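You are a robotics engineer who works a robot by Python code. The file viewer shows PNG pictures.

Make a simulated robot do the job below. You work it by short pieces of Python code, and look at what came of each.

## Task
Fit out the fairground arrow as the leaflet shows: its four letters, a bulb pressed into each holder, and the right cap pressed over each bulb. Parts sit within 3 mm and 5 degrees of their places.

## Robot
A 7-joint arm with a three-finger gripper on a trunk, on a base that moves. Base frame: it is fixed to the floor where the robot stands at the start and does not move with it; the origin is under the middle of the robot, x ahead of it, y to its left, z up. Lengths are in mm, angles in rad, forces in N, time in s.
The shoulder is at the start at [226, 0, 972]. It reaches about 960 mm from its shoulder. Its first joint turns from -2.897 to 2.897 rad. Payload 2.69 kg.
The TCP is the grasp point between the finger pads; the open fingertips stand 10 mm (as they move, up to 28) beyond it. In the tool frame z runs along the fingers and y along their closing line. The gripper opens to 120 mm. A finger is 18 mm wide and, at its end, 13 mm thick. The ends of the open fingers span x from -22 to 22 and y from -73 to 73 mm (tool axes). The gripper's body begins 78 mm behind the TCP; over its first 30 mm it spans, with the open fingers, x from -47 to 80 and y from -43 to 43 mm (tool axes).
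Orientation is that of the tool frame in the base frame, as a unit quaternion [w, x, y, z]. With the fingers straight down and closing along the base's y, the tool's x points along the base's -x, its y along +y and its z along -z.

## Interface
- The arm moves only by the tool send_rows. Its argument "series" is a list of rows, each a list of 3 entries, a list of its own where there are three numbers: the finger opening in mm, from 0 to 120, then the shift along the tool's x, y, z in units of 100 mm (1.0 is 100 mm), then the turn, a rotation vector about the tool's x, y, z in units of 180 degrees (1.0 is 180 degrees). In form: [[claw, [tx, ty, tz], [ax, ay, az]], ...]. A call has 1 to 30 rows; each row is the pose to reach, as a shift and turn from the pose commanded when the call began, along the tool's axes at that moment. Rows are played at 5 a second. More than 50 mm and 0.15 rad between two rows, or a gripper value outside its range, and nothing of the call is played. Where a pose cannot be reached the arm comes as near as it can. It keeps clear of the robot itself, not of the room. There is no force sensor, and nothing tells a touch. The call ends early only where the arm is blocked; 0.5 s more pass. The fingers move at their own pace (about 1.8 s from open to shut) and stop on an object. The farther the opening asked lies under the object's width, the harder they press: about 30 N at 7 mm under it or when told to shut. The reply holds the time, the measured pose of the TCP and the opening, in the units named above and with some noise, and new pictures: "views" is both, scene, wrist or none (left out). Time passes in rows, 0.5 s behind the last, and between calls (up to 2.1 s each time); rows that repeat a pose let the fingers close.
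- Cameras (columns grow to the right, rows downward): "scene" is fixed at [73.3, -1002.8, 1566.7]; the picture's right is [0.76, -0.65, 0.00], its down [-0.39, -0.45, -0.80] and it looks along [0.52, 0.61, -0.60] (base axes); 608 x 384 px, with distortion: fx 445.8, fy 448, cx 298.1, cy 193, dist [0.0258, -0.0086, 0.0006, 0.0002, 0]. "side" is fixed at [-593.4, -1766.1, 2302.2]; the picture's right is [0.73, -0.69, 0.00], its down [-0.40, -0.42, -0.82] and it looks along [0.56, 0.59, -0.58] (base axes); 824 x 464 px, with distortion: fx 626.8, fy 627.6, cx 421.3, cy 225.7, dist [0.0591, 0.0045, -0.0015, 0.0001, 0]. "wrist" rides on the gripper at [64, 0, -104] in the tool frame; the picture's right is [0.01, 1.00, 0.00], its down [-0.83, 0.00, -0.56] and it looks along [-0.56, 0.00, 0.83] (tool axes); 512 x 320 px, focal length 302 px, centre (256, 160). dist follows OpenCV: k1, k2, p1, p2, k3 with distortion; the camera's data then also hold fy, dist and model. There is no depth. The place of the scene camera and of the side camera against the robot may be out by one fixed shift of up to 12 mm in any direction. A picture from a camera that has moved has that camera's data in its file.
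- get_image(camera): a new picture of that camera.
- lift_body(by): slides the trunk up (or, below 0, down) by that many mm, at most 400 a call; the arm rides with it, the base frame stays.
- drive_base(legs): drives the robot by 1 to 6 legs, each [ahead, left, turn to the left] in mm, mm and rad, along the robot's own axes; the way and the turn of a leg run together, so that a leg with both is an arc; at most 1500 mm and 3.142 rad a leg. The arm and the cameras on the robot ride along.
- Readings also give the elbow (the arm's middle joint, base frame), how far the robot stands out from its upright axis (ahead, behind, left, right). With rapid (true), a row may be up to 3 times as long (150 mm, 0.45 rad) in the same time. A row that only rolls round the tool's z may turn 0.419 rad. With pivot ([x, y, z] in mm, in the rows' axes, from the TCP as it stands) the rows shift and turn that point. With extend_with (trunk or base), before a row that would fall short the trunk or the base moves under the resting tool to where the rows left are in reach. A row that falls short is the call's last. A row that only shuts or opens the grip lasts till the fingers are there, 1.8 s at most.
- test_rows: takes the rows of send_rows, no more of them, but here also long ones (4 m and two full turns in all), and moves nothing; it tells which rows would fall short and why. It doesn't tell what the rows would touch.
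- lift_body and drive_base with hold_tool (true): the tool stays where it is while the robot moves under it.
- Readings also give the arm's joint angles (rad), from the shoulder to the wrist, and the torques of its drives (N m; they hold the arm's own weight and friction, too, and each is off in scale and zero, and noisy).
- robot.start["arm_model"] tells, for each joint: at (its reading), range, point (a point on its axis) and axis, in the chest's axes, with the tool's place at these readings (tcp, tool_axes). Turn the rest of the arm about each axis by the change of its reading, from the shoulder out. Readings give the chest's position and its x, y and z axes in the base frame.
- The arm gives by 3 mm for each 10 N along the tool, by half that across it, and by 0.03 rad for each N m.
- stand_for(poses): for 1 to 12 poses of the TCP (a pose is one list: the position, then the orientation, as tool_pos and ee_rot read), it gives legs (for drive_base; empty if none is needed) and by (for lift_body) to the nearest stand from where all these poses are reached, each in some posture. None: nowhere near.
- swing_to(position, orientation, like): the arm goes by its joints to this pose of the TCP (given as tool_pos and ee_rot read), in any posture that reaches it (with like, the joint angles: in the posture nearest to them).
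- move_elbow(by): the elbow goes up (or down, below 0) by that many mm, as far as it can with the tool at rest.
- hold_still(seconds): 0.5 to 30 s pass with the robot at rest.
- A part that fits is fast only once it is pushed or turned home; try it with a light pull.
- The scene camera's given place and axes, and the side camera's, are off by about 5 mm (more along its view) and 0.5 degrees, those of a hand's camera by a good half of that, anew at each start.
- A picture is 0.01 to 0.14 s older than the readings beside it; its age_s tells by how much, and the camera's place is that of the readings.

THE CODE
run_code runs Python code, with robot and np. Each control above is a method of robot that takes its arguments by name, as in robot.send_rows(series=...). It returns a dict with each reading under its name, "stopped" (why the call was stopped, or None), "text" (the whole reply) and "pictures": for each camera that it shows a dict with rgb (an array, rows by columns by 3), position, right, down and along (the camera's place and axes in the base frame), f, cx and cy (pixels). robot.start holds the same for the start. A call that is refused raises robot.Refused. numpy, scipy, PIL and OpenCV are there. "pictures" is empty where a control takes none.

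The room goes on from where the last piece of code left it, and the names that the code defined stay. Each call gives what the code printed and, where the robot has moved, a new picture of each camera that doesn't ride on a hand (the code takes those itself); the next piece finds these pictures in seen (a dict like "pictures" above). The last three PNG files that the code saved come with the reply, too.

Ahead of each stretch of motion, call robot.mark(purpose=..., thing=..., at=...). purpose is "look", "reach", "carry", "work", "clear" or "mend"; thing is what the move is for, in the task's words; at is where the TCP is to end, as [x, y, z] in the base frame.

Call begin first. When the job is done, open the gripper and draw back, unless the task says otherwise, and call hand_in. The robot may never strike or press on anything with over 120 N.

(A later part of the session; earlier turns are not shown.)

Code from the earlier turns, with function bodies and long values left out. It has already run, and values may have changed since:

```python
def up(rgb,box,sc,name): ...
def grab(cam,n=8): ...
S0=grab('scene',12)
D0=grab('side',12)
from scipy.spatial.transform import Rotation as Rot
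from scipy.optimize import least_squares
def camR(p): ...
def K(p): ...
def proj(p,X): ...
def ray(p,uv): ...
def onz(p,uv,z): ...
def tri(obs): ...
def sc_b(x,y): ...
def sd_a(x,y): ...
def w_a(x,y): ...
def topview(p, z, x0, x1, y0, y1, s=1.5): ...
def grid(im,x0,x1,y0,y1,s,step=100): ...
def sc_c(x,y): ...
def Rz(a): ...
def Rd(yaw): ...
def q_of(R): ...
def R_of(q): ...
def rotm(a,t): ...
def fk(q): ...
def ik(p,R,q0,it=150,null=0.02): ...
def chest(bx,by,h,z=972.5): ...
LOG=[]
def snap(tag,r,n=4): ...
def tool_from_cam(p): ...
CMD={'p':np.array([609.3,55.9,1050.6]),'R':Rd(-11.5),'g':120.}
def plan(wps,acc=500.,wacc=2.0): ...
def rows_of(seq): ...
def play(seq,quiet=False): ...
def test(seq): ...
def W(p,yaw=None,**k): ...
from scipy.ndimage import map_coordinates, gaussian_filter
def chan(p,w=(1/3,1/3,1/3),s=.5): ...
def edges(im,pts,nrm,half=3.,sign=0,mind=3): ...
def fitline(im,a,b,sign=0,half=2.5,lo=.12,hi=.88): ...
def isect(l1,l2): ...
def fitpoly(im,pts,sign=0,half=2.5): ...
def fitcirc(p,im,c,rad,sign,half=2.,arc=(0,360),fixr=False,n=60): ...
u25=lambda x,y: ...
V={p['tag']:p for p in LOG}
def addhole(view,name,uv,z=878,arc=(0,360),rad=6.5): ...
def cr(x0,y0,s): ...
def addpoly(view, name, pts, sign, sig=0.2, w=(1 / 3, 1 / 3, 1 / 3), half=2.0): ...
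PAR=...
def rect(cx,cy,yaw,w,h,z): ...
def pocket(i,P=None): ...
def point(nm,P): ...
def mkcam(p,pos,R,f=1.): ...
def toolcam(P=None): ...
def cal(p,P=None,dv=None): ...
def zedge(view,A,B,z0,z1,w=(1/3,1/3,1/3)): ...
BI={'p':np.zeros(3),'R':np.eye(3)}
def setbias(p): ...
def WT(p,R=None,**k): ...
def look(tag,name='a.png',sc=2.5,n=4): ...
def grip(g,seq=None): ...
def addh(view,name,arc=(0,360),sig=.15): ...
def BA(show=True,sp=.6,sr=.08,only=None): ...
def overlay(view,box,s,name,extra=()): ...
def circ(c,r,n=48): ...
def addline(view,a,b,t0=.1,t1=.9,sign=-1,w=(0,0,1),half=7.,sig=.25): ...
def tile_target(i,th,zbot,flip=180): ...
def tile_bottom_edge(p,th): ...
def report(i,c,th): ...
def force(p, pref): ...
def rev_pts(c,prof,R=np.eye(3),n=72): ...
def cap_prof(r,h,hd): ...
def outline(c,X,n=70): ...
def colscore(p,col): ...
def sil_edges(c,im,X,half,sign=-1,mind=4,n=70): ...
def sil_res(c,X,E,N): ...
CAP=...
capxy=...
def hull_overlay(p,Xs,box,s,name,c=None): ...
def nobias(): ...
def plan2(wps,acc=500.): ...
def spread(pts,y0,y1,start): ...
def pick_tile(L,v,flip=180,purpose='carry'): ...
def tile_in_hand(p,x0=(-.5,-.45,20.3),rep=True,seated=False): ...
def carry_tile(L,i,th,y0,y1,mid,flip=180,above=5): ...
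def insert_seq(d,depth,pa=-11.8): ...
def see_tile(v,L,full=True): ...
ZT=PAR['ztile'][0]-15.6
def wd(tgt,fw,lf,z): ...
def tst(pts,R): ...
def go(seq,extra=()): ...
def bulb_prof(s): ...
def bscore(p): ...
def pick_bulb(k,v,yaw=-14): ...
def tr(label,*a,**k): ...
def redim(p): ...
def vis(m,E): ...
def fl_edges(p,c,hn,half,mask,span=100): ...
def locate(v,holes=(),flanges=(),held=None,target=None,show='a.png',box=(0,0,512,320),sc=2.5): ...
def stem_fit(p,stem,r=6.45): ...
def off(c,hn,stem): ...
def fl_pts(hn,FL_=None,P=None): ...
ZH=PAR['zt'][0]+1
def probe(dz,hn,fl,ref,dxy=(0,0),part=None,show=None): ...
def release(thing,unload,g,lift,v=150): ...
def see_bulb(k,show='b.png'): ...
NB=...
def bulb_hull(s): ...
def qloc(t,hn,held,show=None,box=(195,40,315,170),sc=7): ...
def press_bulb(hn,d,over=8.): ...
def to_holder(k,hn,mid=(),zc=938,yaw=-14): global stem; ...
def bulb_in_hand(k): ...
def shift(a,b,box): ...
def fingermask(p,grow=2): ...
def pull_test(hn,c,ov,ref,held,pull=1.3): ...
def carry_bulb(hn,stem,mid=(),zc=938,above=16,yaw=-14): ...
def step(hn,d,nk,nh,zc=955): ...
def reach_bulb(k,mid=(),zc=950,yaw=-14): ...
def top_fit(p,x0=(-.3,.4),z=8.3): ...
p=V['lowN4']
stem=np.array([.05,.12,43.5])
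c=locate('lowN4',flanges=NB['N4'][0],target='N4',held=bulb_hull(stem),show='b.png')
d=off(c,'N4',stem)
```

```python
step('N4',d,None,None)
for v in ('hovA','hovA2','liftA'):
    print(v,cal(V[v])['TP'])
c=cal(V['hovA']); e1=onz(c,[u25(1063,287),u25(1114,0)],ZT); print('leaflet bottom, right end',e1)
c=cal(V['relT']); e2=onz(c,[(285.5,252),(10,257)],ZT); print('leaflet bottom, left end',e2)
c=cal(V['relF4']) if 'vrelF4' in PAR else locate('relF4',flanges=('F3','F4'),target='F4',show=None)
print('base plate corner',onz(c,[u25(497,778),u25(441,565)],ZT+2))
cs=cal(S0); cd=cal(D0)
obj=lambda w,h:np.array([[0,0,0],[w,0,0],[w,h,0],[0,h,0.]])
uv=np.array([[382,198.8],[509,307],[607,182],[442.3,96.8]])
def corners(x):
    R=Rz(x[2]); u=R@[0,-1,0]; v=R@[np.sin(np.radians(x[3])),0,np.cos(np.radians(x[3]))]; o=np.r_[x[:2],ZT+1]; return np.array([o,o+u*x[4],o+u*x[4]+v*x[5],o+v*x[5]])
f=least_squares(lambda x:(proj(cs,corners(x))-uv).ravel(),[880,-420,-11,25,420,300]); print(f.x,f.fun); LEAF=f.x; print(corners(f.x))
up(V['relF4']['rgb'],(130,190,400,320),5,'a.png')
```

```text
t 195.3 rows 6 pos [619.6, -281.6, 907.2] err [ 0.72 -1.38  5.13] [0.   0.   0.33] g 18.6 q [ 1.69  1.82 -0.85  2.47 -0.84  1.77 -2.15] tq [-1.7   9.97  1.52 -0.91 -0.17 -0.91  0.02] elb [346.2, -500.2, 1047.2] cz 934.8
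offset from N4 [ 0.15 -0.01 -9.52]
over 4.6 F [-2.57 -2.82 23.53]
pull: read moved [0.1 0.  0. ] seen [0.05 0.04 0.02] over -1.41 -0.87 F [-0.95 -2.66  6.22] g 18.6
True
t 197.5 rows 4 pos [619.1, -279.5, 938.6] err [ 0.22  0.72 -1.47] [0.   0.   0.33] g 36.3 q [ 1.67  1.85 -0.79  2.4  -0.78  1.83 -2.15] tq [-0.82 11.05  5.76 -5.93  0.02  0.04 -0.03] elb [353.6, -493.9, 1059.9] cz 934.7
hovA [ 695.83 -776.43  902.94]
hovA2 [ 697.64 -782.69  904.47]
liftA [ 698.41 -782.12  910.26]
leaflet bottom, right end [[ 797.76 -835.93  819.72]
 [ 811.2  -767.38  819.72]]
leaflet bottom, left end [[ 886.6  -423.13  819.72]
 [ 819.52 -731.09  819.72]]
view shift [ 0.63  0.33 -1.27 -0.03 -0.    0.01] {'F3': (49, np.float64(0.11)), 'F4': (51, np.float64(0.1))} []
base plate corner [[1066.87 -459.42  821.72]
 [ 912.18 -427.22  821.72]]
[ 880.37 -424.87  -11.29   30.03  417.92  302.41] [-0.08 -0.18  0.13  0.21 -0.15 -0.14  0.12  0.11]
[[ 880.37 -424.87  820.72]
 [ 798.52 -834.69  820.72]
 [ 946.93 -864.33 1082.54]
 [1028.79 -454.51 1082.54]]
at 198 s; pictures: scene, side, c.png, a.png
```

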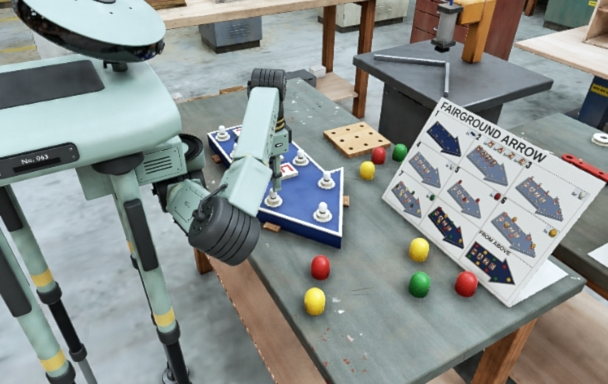

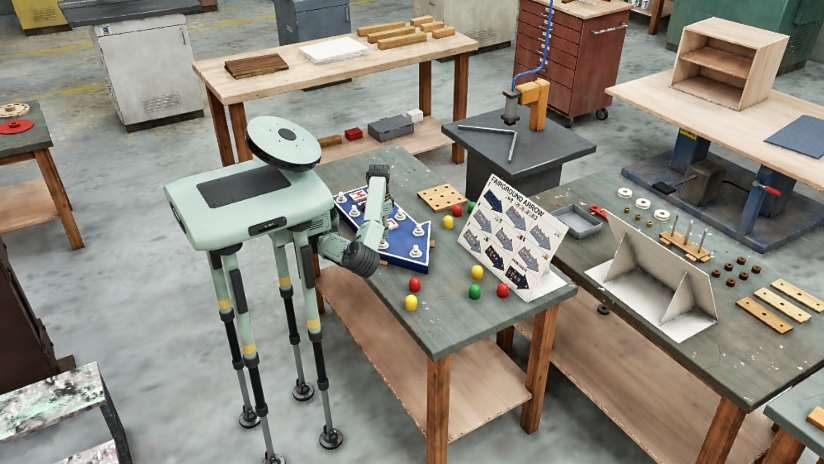

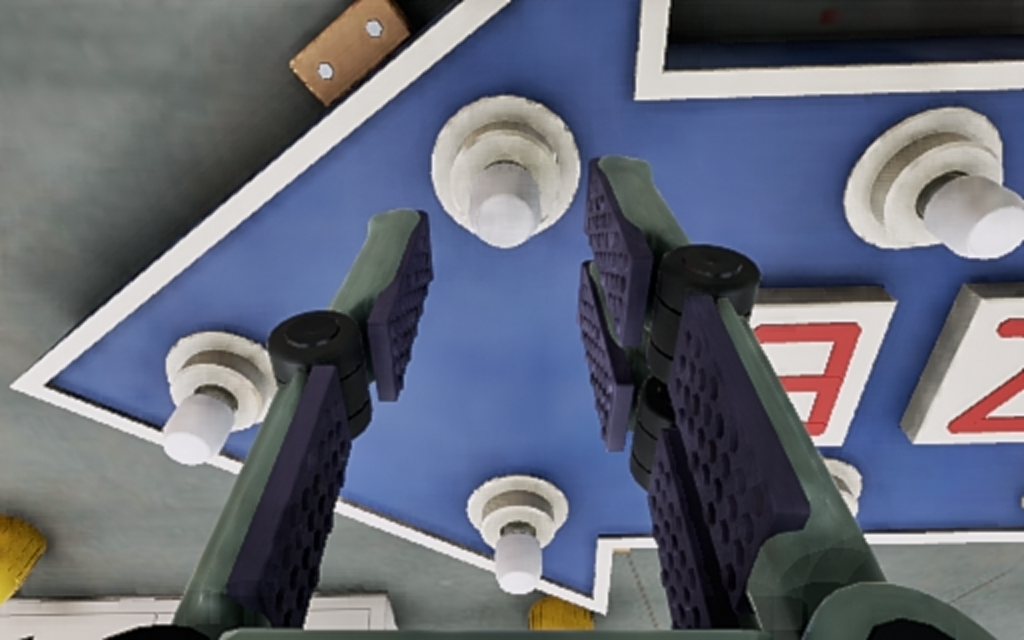

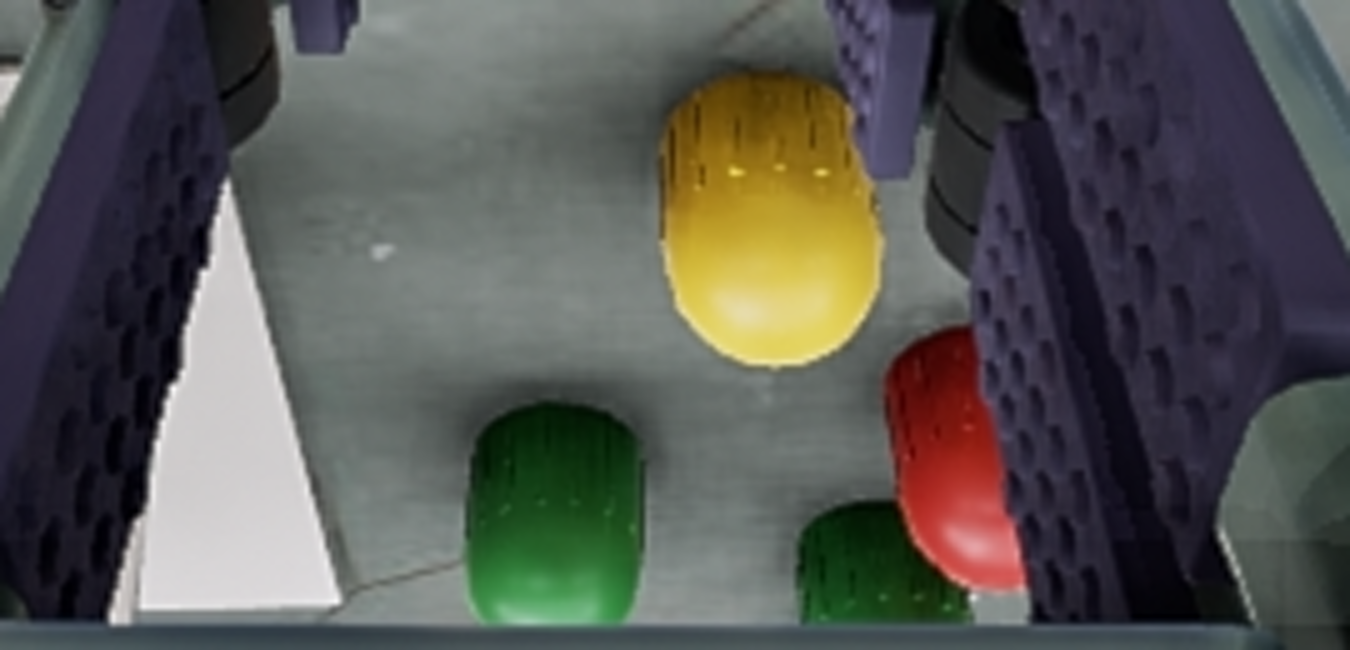

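```python
def rgbs(p): return [gaussian_filter(p['rgb'][...,i].astype(float),.5) for i in range(3)]
def cap_edges(p,c,col,X,half,mask=None,n=80,fine=True):
    P,N=outline(c,X,n); E,ok=edges(colscore(p,col),P,N,half,-1,3)
    if mask is not None: ok&=vis(mask,E)&vis(mask,E+N*2)
    E,N=E[ok],N[ok]
    if fine and len(E):
        ts=np.arange(-1.2,2.01,.1); Q=E[:,None,:]+ts[None,:,None]*N[:,None,:]
        g=np.sqrt(sum(np.gradient(map_coordinates(im,[Q[...,1],Q[...,0]],order=3,mode='nearest'),axis=1)**2 for im in rgbs(p))); k=g.argmax(1); ok=(k>0)&(k<len(ts)-1)
        E=(E+ts[k][:,None]*N)[ok]; N=N[ok]
    return E,N
def cap_prof(r,h,hd,e=2.):
    a=np.linspace(0,np.pi/2,14); return [(r,0)]+[(r*np.cos(t)**(2/e),h-hd+hd*np.sin(t)**(2/e)) for t in a[:-1]]+[(0.01,h)]
c=cal(V['relF4']); capxy['g3']=onz(c,cr(130,190,5)(556,403),ZT)[0][:2]+21*np.array([.96,-.27]); CAP['g3']=('g',None)
cv={'r1':['scene','way1','hovZ'],'y1':['scene'],'y2':['scene','lowT','prT2'],'g1':['scene'],'r2':['scene','hovA','gripA'],'y3':['scene','relF4','step','lowF2'],'r3':['scene','lowF3','relF4'],'g2':['scene','hovb3'],'g3':['relF4','lowF4','lowF2']}
ks=list(cv); shp=np.array([21,49.5,25,2.])
for half in (5,3,2):
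    ob=[]
    for i,k in enumerate(ks):
        for v in cv[k]:
            c=cal(V[v]); E,N=cap_edges(V[v],c,CAP[k][0],rev_pts(np.r_[capxy[k],ZT],cap_prof(*shp)),half*(.7 if v=='scene' else 1.5),None if v=='scene' else fingermask(V[v]),n=40 if v=='scene' else 80)
            if len(E)>5: ob.append((i,c,E,N,v))
    f=least_squares(lambda x:np.concatenate([sil_res(c,rev_pts(np.r_[x[4+2*i:6+2*i],ZT],cap_prof(*x[:4]),n=48),E,N) for i,c,E,N,v in ob]),np.r_[shp,np.concatenate([capxy[k] for k in ks])],loss='soft_l1',f_scale=.3)
    shp=f.x[:4]; capxy={k:f.x[4+2*i:6+2*i] for i,k in enumerate(ks)}
print(shp,capxy)
for i,c,E,N,v in ob: print(ks[i],v,len(E),np.median(abs(sil_res(c,rev_pts(np.r_[capxy[ks[i]],ZT],cap_prof(*shp)),E,N))).round(2),end='; ')
Ln=Rz(LEAF[2])@[1,0,0]; Lu=Rz(LEAF[2])@[0,-1,0]
for k in ks: q=np.r_[capxy[k]-LEAF[:2],0]; print('\n',k,'ahead of leaflet foot',round(-q@Ln,1),'left of its edge',round(-q@Lu,1),end='')
hull_overlay(V['hovZ'],[rev_pts(np.r_[capxy['r1'],ZT],cap_prof(*shp))],(260,185,345,280),9,'a.png')
hull_overlay(V['hovb3'],[rev_pts(np.r_[capxy['g2'],ZT],cap_prof(*shp))],(55,50,170,155),8,'b.png')
```

```text
[20.44 45.83 27.52  2.75] {'r1': array([ 568.08, -512.21]), 'y1': array([ 495.88, -572.21]), 'y2': array([ 778.51, -618.11]), 'g1': array([ 693.59, -684.65]), 'r2': array([ 771.55, -748.21]), 'y3': array([ 931.45, -320.84]), 'r3': array([1016.71, -289.15]), 'g2': array([1080.44, -320.2 ]), 'g3': array([1020.6 , -388.53])}
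r1 scene 40 0.18; r1 way1 8 0.56; r1 hovZ 46 0.3; y1 scene 35 0.11; y2 scene 29 0.4; y2 lowT 66 0.34; y2 prT2 70 0.41; g1 scene 40 0.19; r2 scene 36 0.32; r2 hovA 28 0.83; r2 gripA 26 0.96; y3 scene 31 0.18; y3 relF4 39 0.28; y3 lowF2 52 0.4; r3 scene 39 0.2; r3 lowF3 18 0.31; g2 scene 24 0.31; g2 hovb3 75 0.31; g3 relF4 51 0.22; g3 lowF4 44 0.27; g3 lowF2 38 0.22; 
 r1 ahead of leaflet foot 289.1 left of its edge -146.8
 y1 ahead of leaflet foot 348.2 left of its edge -219.8
 y2 ahead of leaflet foot 62.0 left of its edge -209.5
 g1 ahead of leaflet foot 132.3 left of its edge -291.3
 r2 ahead of leaflet foot 43.4 left of its edge -338.4
 y3 ahead of leaflet foot -29.7 left of its edge 112.0
 r3 ahead of leaflet foot -107.1 left of its edge 159.8
 g2 ahead of leaflet foot -175.7 left of its edge 141.8
 g3 ahead of leaflet foot -130.4 left of its edge 63.1
at 198 s; pictures: a.png, b.png
```

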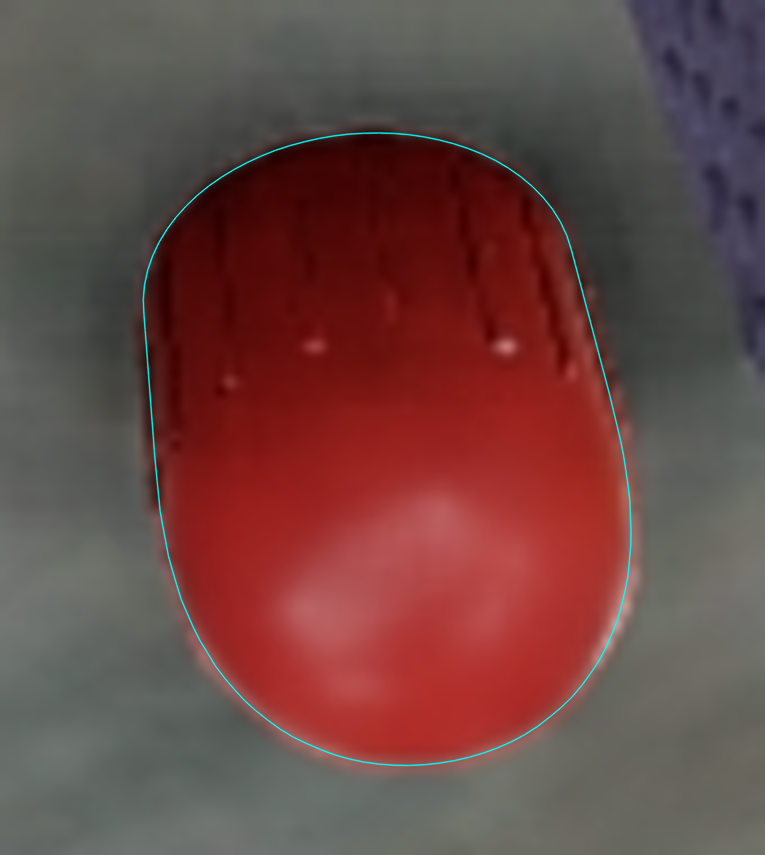

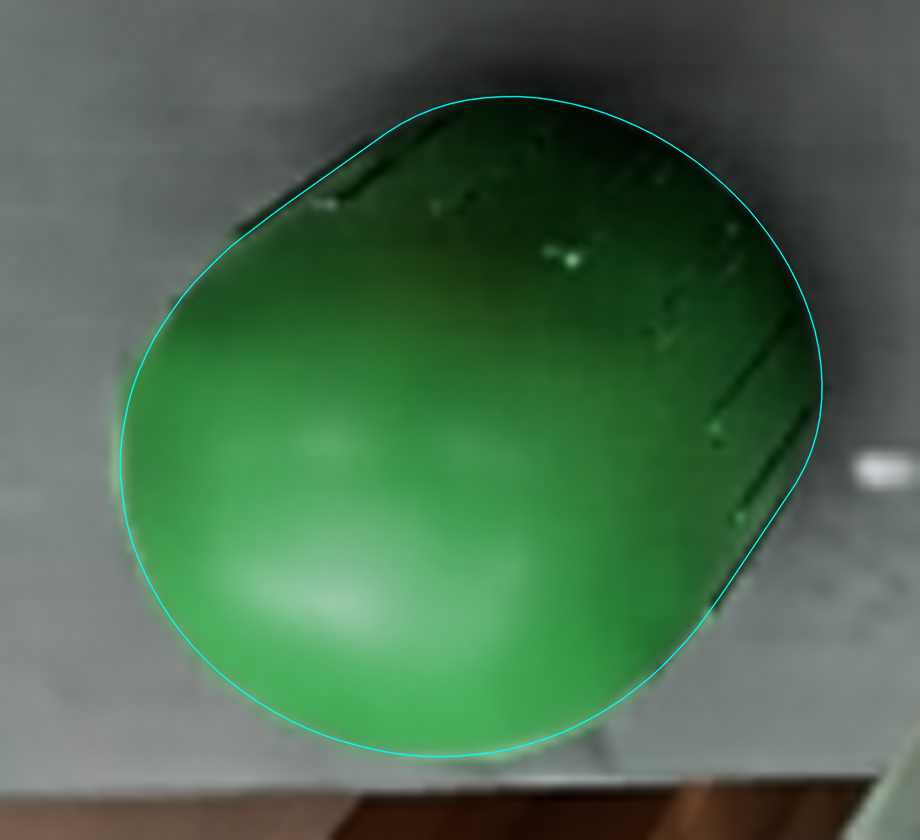

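```python
COL={'r':'red cap','y':'yellow cap','g':'green cap'}
def capX(k): return rev_pts(np.r_[capxy[k],ZT],cap_prof(*shp))
def see_cap(k,show='b.png'):
    v='hov'+k; p=V[v]; m=fingermask(p); dv=np.zeros(3); X=capX(k)
    for half in (10,5,3):
        c=cal(p,dv=np.r_[dv,0,0,0]); E,N=cap_edges(p,c,k[0],X,half,m)
        f=least_squares(lambda x:np.r_[sil_res(cal(p,dv=np.r_[x,0,0,0]),X,E,N),x/[3,3,.15]],dv,loss='soft_l1',f_scale=.5); dv=f.x
    PAR['v'+v]=np.r_[dv,0,0,0]; print('cap',k,'view shift',dv,'res',np.median(abs(f.fun)).round(2),len(E))
    if show: hull_overlay(p,[X],(0,0,512,320),2.5,show)
    return np.median(abs(f.fun))<.9 and len(E)>40
def reach_cap(k,y0,yaw,mid=(),zc=942,g=56,back=70):
    x,y=capxy[k]; nobias(); P=CMD['p']; A=np.array(mid[-1][:2] if len(mid) else P[:2]); d=np.array([x,y])-A; d/=np.linalg.norm(d)
    robot.mark(purpose='reach',thing=COL[k[0]],at=[float(x),float(y),855])
    pts=[list(m) for m in mid]+[[x-d[0]*back*.6,y-d[1]*back*.6,zc-10]]; ys=spread(pts,y0,yaw,P)
    seq=plan([W(q,ys[i],r=100,g=g) for i,q in enumerate(pts[:-1])]+[W(pts[-1],yaw,g=g,r=45),W([x,y,902],g=g)])
    r=go(seq,[(np.array([x,y,852.]),Rd(yaw),g)]); p=look('hov'+k,None); return see_cap(k)
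print(reach_cap('r1',-14,-35))
```

```text
t 199.5 rows 8 pos [569.2, -512.4, 899.4] err [ 1.12 -0.19 -2.6 ] [0.03 0.11 0.2 ] g 56.3 q [ 2.08  1.81 -1.13  2.08 -1.14  1.82 -2.63] tq [ 0.26 14.2   9.65 -3.25 -0.12 -0.02 -0.01] elb [226.1, -447.0, 1034.5] cz 933.0
cap r1 view shift [0.58 1.56 0.02] res 0.27 79
True
at 200 s; pictures: scene, side, b.png
```

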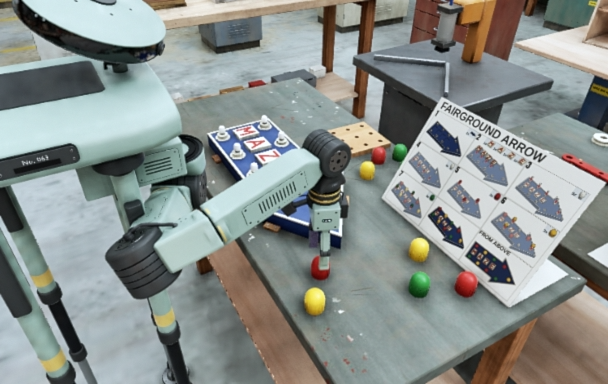

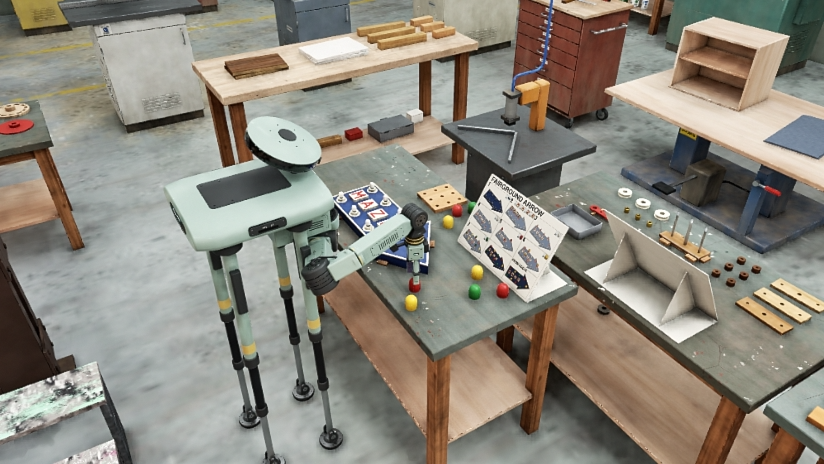

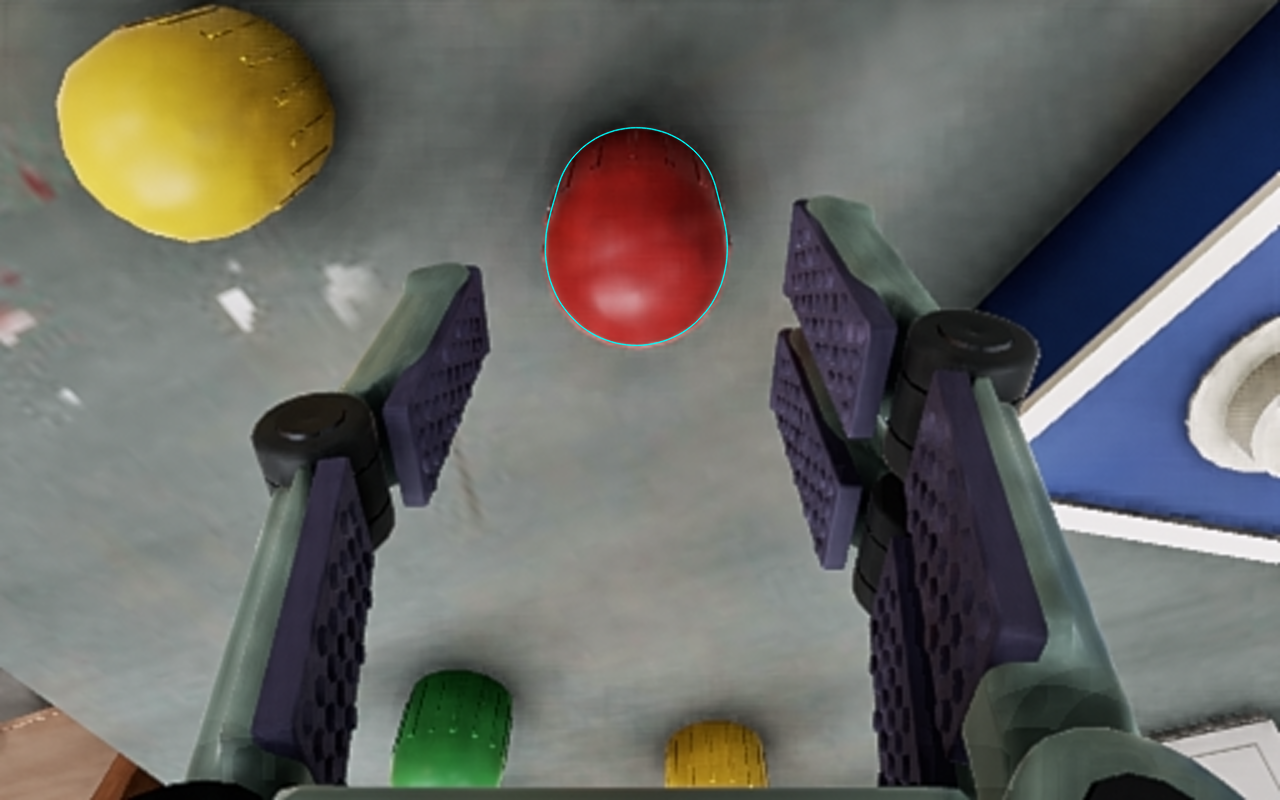

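```python
def capH(x,tilt=(0,0)):
    R=Rot.from_rotvec(np.radians([tilt[0],tilt[1],0])).as_matrix()@np.diag([1,-1,-1.]); return rev_pts(np.array(x[:3]),cap_prof(*shp),R)
def cap_in_hand(p,col,z0,tilt0=0,show=None,sz=.7):
    tc=toolcam(); x=np.array([0,0,z0,tilt0],float); m=np.zeros((320,512),np.uint8)
    for half in (9,4,2.5):
        E,N=cap_edges(p,tc,col,capH(x,(0,x[3])),half,None,n=120); ok=abs(N[:,0])<.8; E,N=E[ok],N[ok]
        f=least_squares(lambda x:np.r_[sil_res(tc,capH(x,(0,x[3])),E,N)/2,(x[2]-z0)/sz*.5,(x[3]-tilt0)/.6*.5],x,loss='soft_l1',f_scale=.5); x=f.x
    print('cap in hand',x,'res',np.median(abs(f.fun[:-2])*2).round(2),len(E))
    if show: hull_overlay(p,[capH(x,(0,x[3]))],(170,40,340,210),5,show,c=tc)
    return x
def pick_cap(k,yaw,R=None,g=54,lift=42):
    setbias(V['hov'+k]); BI['p']=BI['p']*[.75,.75,.5]; BI['R']=np.eye(3); x,y=capxy[k]; z=855.
    seq=plan([WT([x,y,z+30],yaw,g=g,r=10,v=130),WT([x,y,z],g=g,v=90)])
    r=go(grip(0,seq)); p=look('grip'+k,None); assert 37<r['grip_width']<44,r['grip_width']
    z0=.6*(p['tp'][2]-.3)+.4*cal(p)['TP'][2]-ZT; print('z0',z0); x0=cap_in_hand(p,k[0],z0)
    P=CMD['p']; robot.mark(purpose='carry',thing=COL[k[0]],at=[float(P[0]),float(P[1]),float(P[2]+lift)])
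    r=go(plan([W(P+[0,0,lift],v=120)],acc=350)); p=look('lift'+k,None); assert 37<r['grip_width']<44,r['grip_width']
    return cap_in_hand(p,k[0],z0,show='a.png'),z0
ch,z0=pick_cap('r1',-35)
```

```text
true TCP [ 568.44 -512.76  900.19] bias [ 0.36 -0.55 -1.81] [-0.17  0.04  0.  ]
t 201.6 rows 5 pos [570.9, -512.6, 853.2] err [ 3.09 -0.81 -2.7 ] [0.07 0.22 0.2 ] g 38.4 q [ 2.08  1.74 -1.21  2.15 -1.23  1.78 -2.61] tq [-0.33 14.46  9.46 -2.73 -0.03  0.01 -0.02] elb [223.9, -451.9, 1000.7] cz 934.1
z0 33.42973892030136
cap in hand [ 1.29 -0.09 33.69 -0.11] res 0.22 56
t 202.8 rows 4 pos [569.5, -512.8, 896.5] err [ 1.69 -1.01 -1.4 ] [0.14 0.07 0.2 ] g 38.4 q [ 2.08  1.81 -1.14  2.08 -1.14  1.81 -2.63] tq [-0.16 13.98  9.27 -3.64  0.06  0.04 -0.08] elb [226.2, -447.6, 1030.0] cz 931.9
cap in hand [ 1.13 -0.08 33.84 -0.18] res 0.21 58
at 203 s; pictures: scene, side, a.png
```

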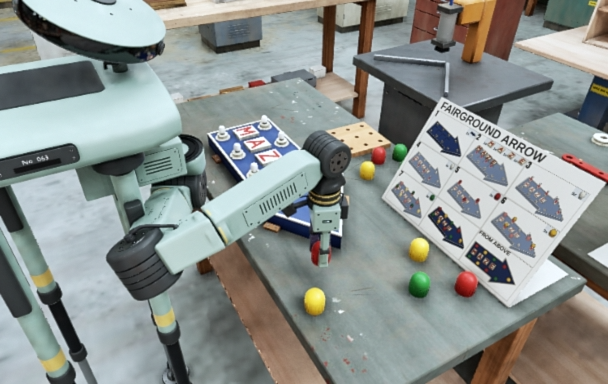

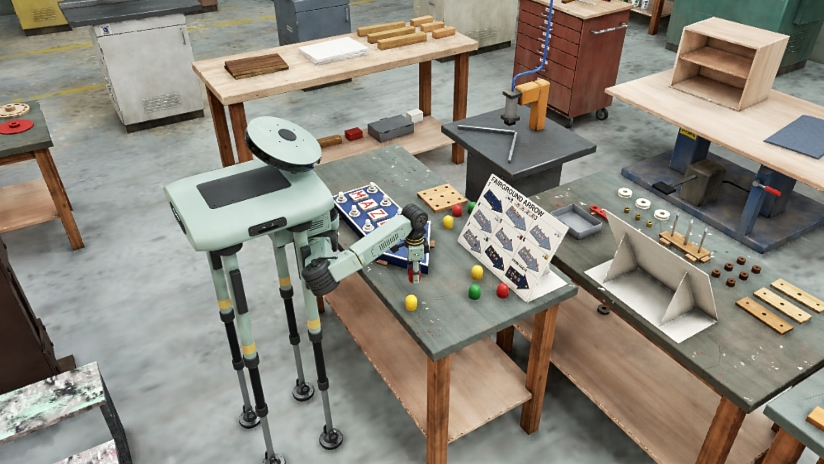

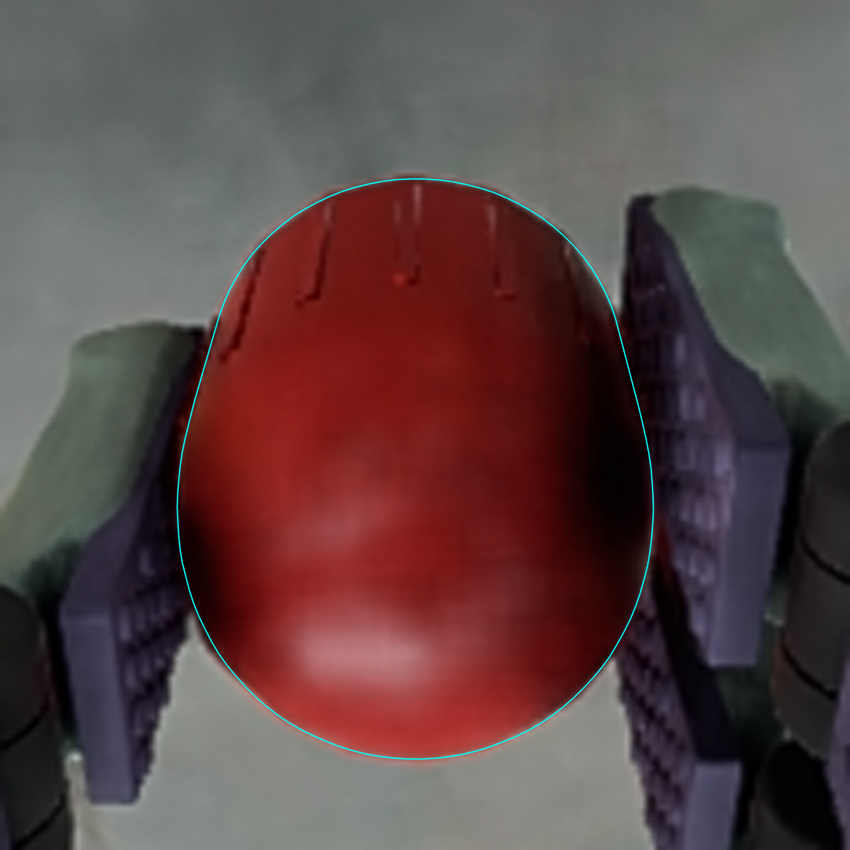

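```python
def carry_cap(k,hn,ch,y0,mid=(),yaw=-14,above=6.5,zb=932,R=None):
    nobias(); R=Rd(yaw) if R is None else R; b=np.array(ch[:3]); tp=np.r_[PAR['h'+hn],ZH+above]-R@b; P=CMD['p']; zc=tp[2]+zb-(ZH+above)
    A=np.array(mid[0][:2] if len(mid) else tp[:2]); d=np.r_[A-P[:2],0]; d/=np.linalg.norm(d)
    robot.mark(purpose='carry',thing=COL[k[0]],at=(tp-[0,0,above+12]).round(1).tolist())
    pts=[[*(P+d*55)[:2],zc-6]]+[[m[0],m[1],zc] for m in mid]+[[tp[0],tp[1],zc]]; ys=spread(pts,y0,yaw,P)
    seq=plan([W(pts[0],ys[0],r=45)]+[W(q,ys[i+1],r=100) for i,q in enumerate(pts[1:-1])]+[WT(pts[-1],R,r=22),WT(tp,v=95)],acc=450)
    r=go(seq,[(seq[-1][0]-[0,0,above+22],seq[-1][1],0)]); t='cap'+hn; p=look(t,None); assert 37<r['grip_width']<44
    return p
def see_over(k,hn,ch,z0):
    t='cap'+hn; p=V[t]; c2=cap_in_hand(p,k[0],z0,ch[3]); ch=(ch+c2)/2
    c=locate(t,flanges=NB[hn][0],target=hn,held=capH(ch,(0,ch[3])),show='b.png'); setbias(p); return ch,off(c,hn,ch[:3])
p=carry_cap('r1','N3',ch,-35); ch,d=see_over('r1','N3',ch,z0)
```

```text
t 205.9 rows 13 pos [652.3, -155.1, 912.4] err [-0.13  0.07 -0.59] [ 0.09 -0.24  0.11] g 38.4 q [ 1.2   1.94 -0.86  2.46 -0.79  1.68 -1.66] tq [-0.15 10.61  5.79 -6.37 -0.1  -0.12 -0.06] elb [513.9, -482.5, 1085.8] cz 932.3
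cap in hand [ 1.06 -0.02 33.85 -0.31] res 0.29 57
view shift [-0.64 -0.33 -0.72  0.05 -0.01  0.08] {'N2': (46, np.float64(0.17)), 'N3': (39, np.float64(0.23)), 'N4': (38, np.float64(0.2)), 'F2': (6, np.float64(0.42)), 'F3': (48, np.float64(0.19)), 'F4': (20, np.float64(0.22))} []
true TCP [ 650.94 -154.72  912.39] bias [-1.48  0.45 -0.6 ] [ 0.03 -0.19 -0.06]
offset from N3 [-1.33  0.49  5.89]
at 206 s; pictures: scene, side, b.png
```

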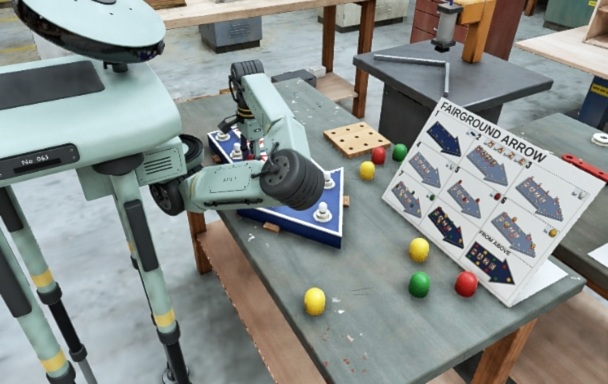

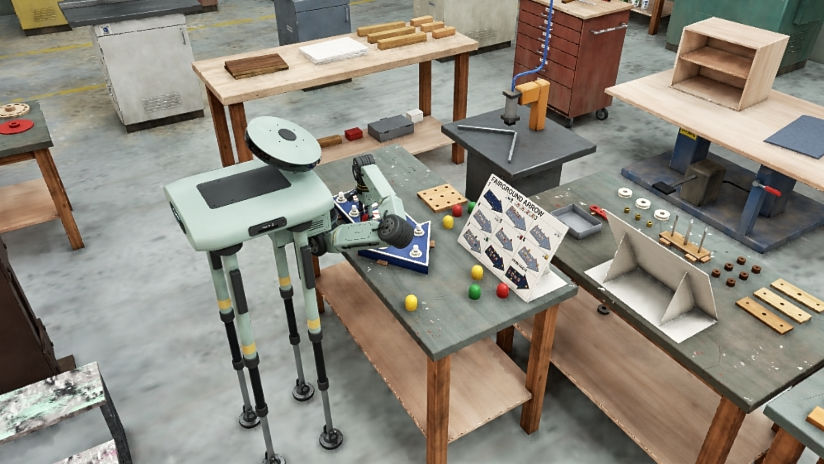

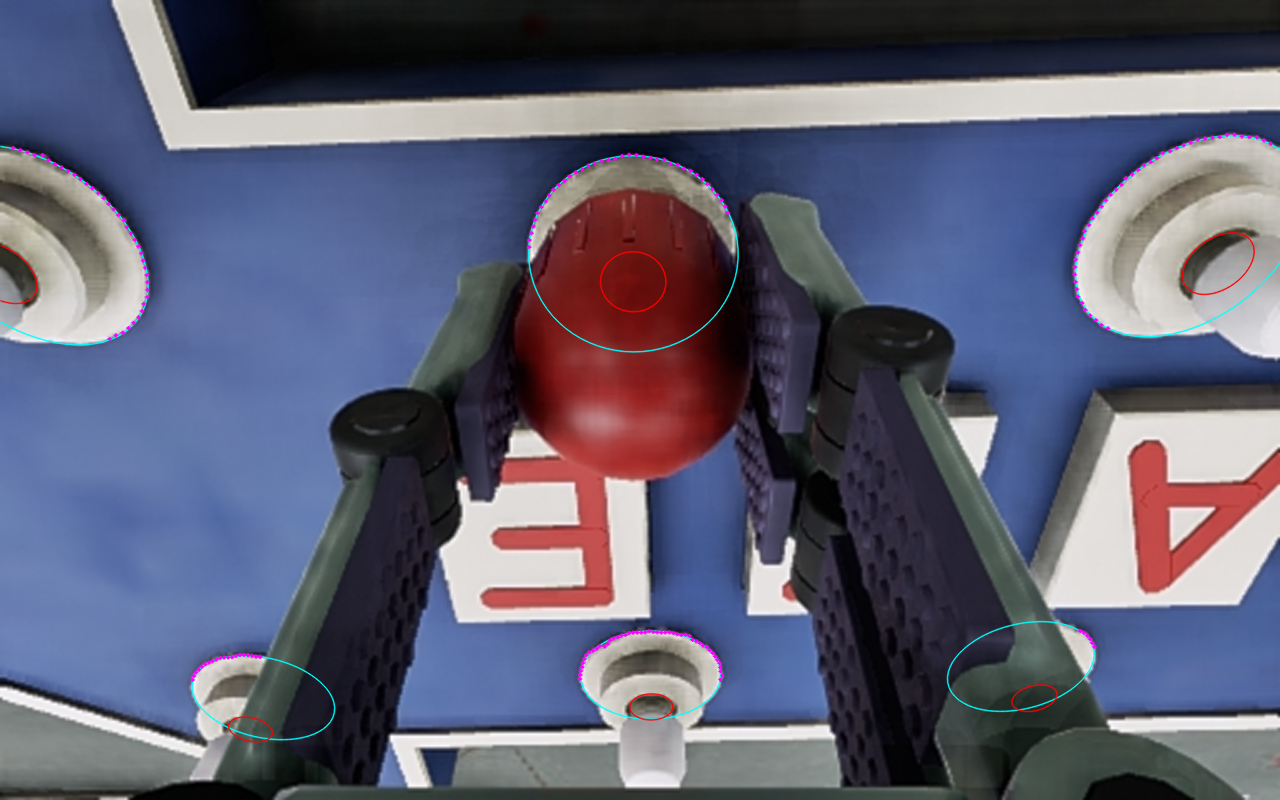

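```python
hn='N3'; P=CMD['p']; sh=np.r_[-d[:2]*.85,0]; R=CMD['R']
robot.mark(purpose='work',thing='red cap',at=(P+sh-[0,0,d[2]+11.9]).round(1).tolist())
r=go([(P+sh+[0,0,-z],R,0) for z in (2,d[2]+1,d[2]+7.5)]); p=look('cmN3',None); held=capH(ch,(0,ch[3])); c=qloc('cmN3',hn,held,'a.png',box=(170,40,340,210),sc=5); off(c,hn,ch[:3]); print(force(p,V['capN3']),c['TP'][2]-CMD['p'][2])
```

```text
t 207.0 rows 3 pos [654.1, -155.8, 897.7] err [ 0.54 -0.22 -1.9 ] [ 0.1  -0.13  0.11] g 38.4 q [ 1.19  1.92 -0.9   2.48 -0.83  1.66 -1.66] tq [ 0.13  9.91  6.35 -6.28 -0.45 -0.08  0.  ] elb [518.0, -486.1, 1077.2] cz 932.3
offset from N3 [ 0.65 -0.25 -8.42]
[-0.12  0.39 -0.72] -1.5171160705655211
at 207 s; pictures: scene, side, a.png
```

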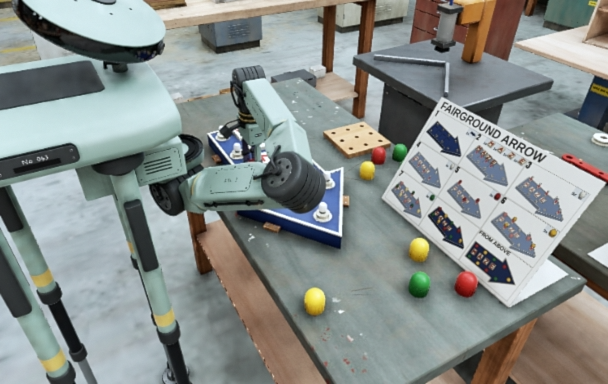

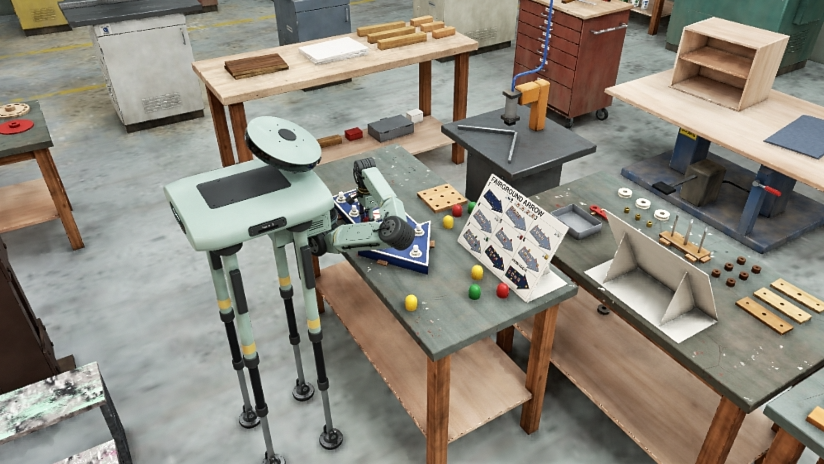

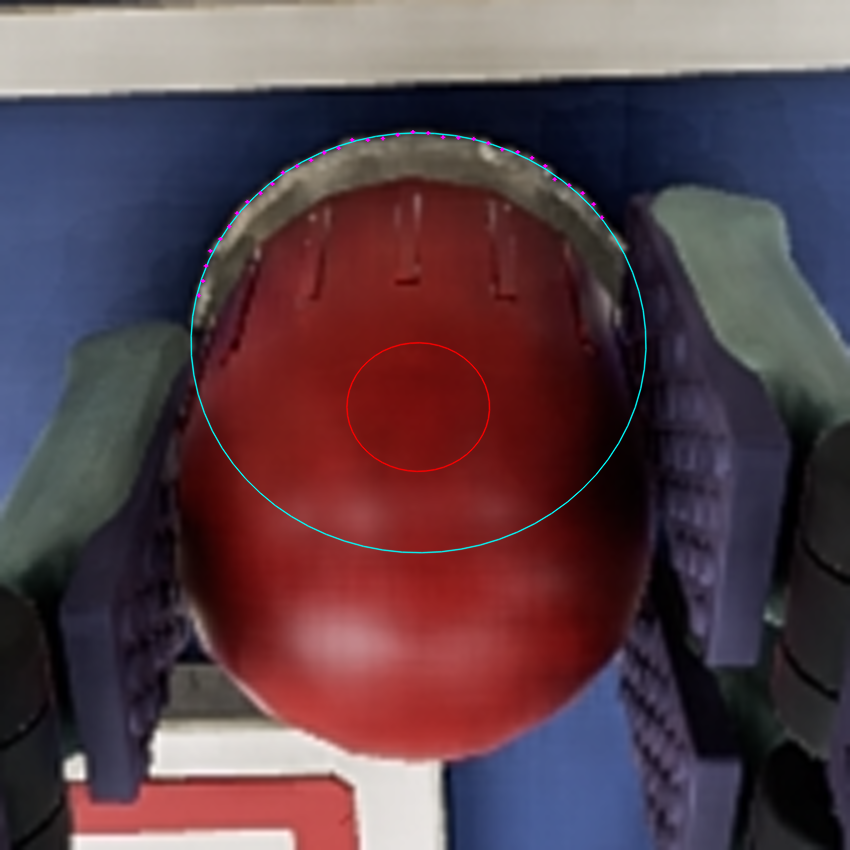

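```python
print(list(V.keys())[-6:], LOG[-1].get('tag'))
held=capH(ch,(0,ch[3]))
p=look('chkN3',None); c=qloc('chkN3',hn,held,show='a.png'); off(c,hn,ch[:3]); print(force(p,V['capN3']), p['tp'], c['TP'])
```

```text
['relN4', 'hovr1', 'gripr1', 'liftr1', 'capN3', 'cmN3'] cmN3
offset from N3 [ 0.66 -0.25 -8.42]
[-0.12  0.39 -0.72] [ 654.1 -155.8  897.7] [ 652.94 -155.44  898.08]
at 207 s; pictures: a.png
```

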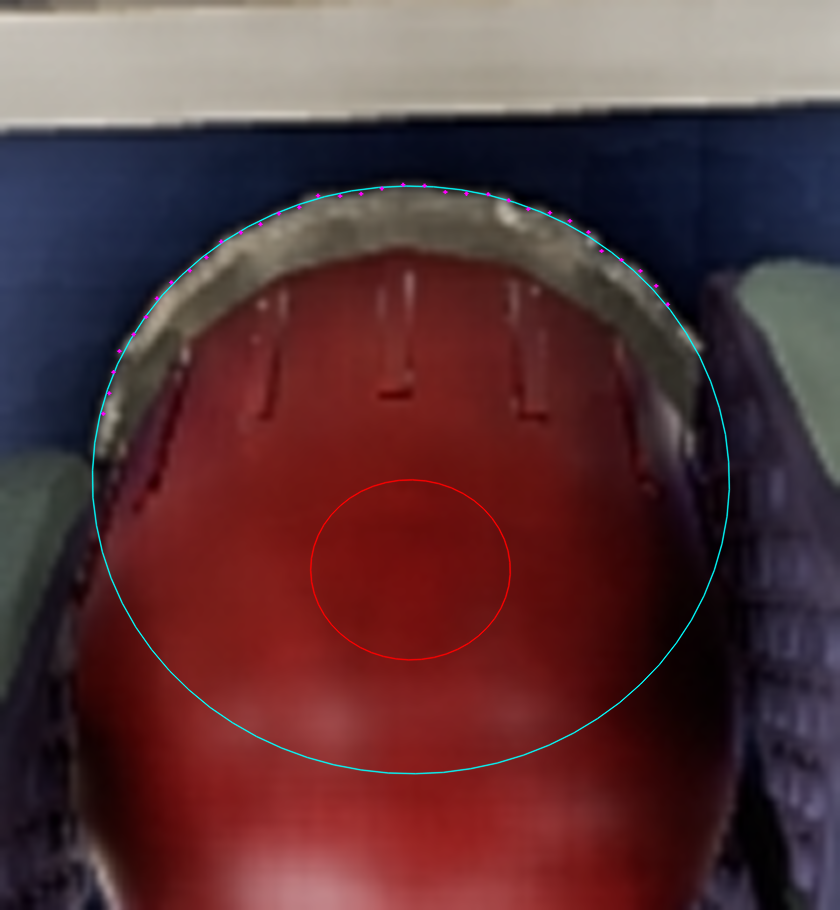

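```python
P=CMD['p']+[-.4,.15,0]; R=CMD['R']
r=play([(P-[0,0,3.5],R,0),(P-[0,0,7.5],R,0),(P-[0,0,10.5],R,0)])
p=look('prN3',None); c=qloc('prN3',hn,held,show='a.png'); d=off(c,hn,ch[:3]); ov=c['TP'][2]-CMD['p'][2]
print('over',ov,p['tp'][2]-CMD['p'][2],'F',force(p,V['capN3'])); cap_in_hand(p,'r',z0,ch[3])
```

```text
t 207.9 rows 3 pos [654.1, -155.4, 895.9] err [0.94 0.03 6.8 ] [ 0.09 -0.24  0.11] g 38.4 q [ 1.19  1.92 -0.9   2.48 -0.83  1.66 -1.65] tq [-0.64  8.88  0.25  0.69 -0.15  0.16  0.08] elb [514.8, -486.4, 1074.8] cz 934.3
offset from N3 [ 0.34  0.03 -9.94]
over 7.458904752327385 6.80348127242371 F [ 0.84 -0.91 28.13]
cap in hand [ 1.27 -0.17 33.38 -0.17] res 0.28 56
at 208 s; pictures: scene, side, a.png
```

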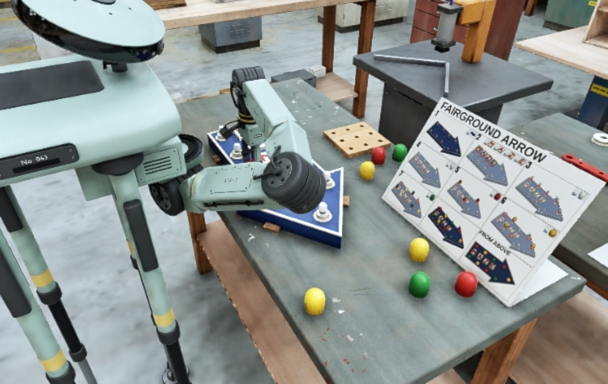

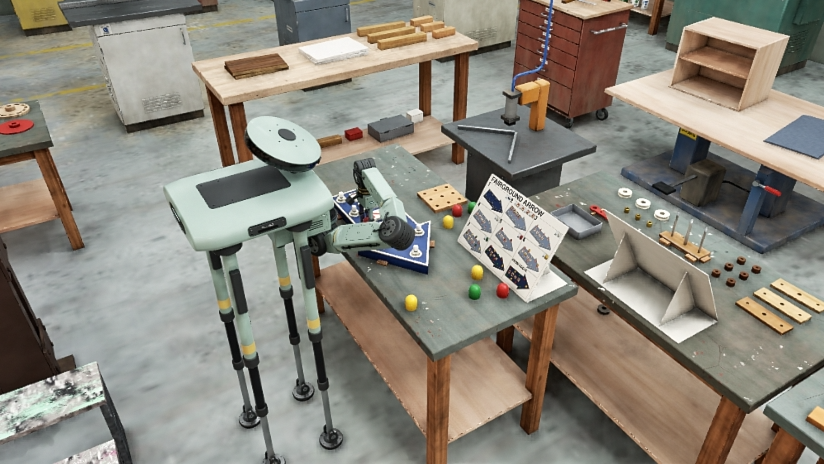

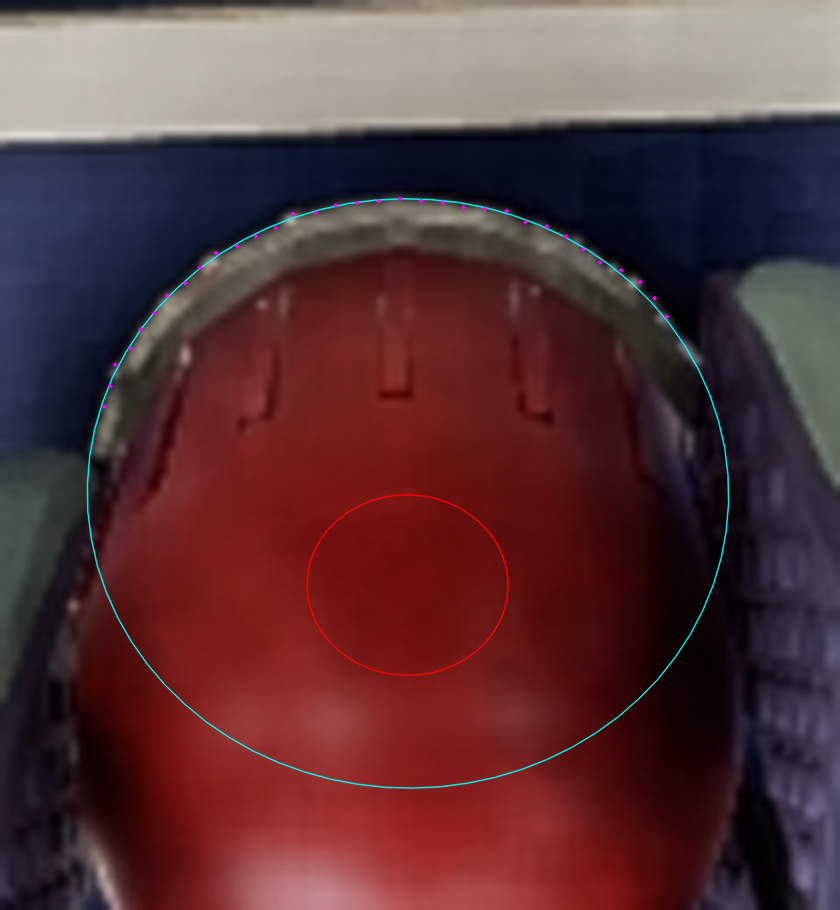

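```python
print(shp)
print({k:v for k,v in PAR.items() if not k.startswith('v')})
p=grab('wrist',12); up(p['rgb'],(0,0,512,320),2.5,'a.png')
s=grab('scene',12); up(s['rgb'],(190,100,360,260),7,'b.png')
```

```text
[20.44 45.83 27.52  2.75]
{'mt': array([2.52, 0.59, 0.  ]), 'mr': array([-0.06,  0.02,  0.03]), 'zt': array([871.65]), 'zf': array([858.47]), 'ztile': array([835.41]), 'tile': array([56.59, 68.53]), 'pock': array([57.38, 68.95]), 'pk': array([768.97,  51.09, -11.76,  84.24]), 'tips': array([ 9.96, 24.36]), 'pad': array([ 0.39, -0.08]), 'fs': array([0.08]), 'hN1': array([700.55,  80.68]), 'hN2': array([676.  , -37.12]), 'hN3': array([ 651.31, -154.97]), 'hN4': array([ 618.44, -280.99]), 'hT': array([ 674.22, -404.44]), 'hF4': array([ 774.78, -313.27]), 'hF3': array([ 794.39, -184.76]), 'hF2': array([819.03, -67.21]), 'hF1': array([843.99,  50.66]), 'tM': array([ 602.89, -736.01,   -8.3 ]), 'tA': array([ 699.37, -782.05,   67.56]), 'tZ': array([ 666.11, -589.67,  -56.96]), 'tE': array([ 499.64, -672.38,  147.92])}
at 208 s; pictures: a.png, b.png
```

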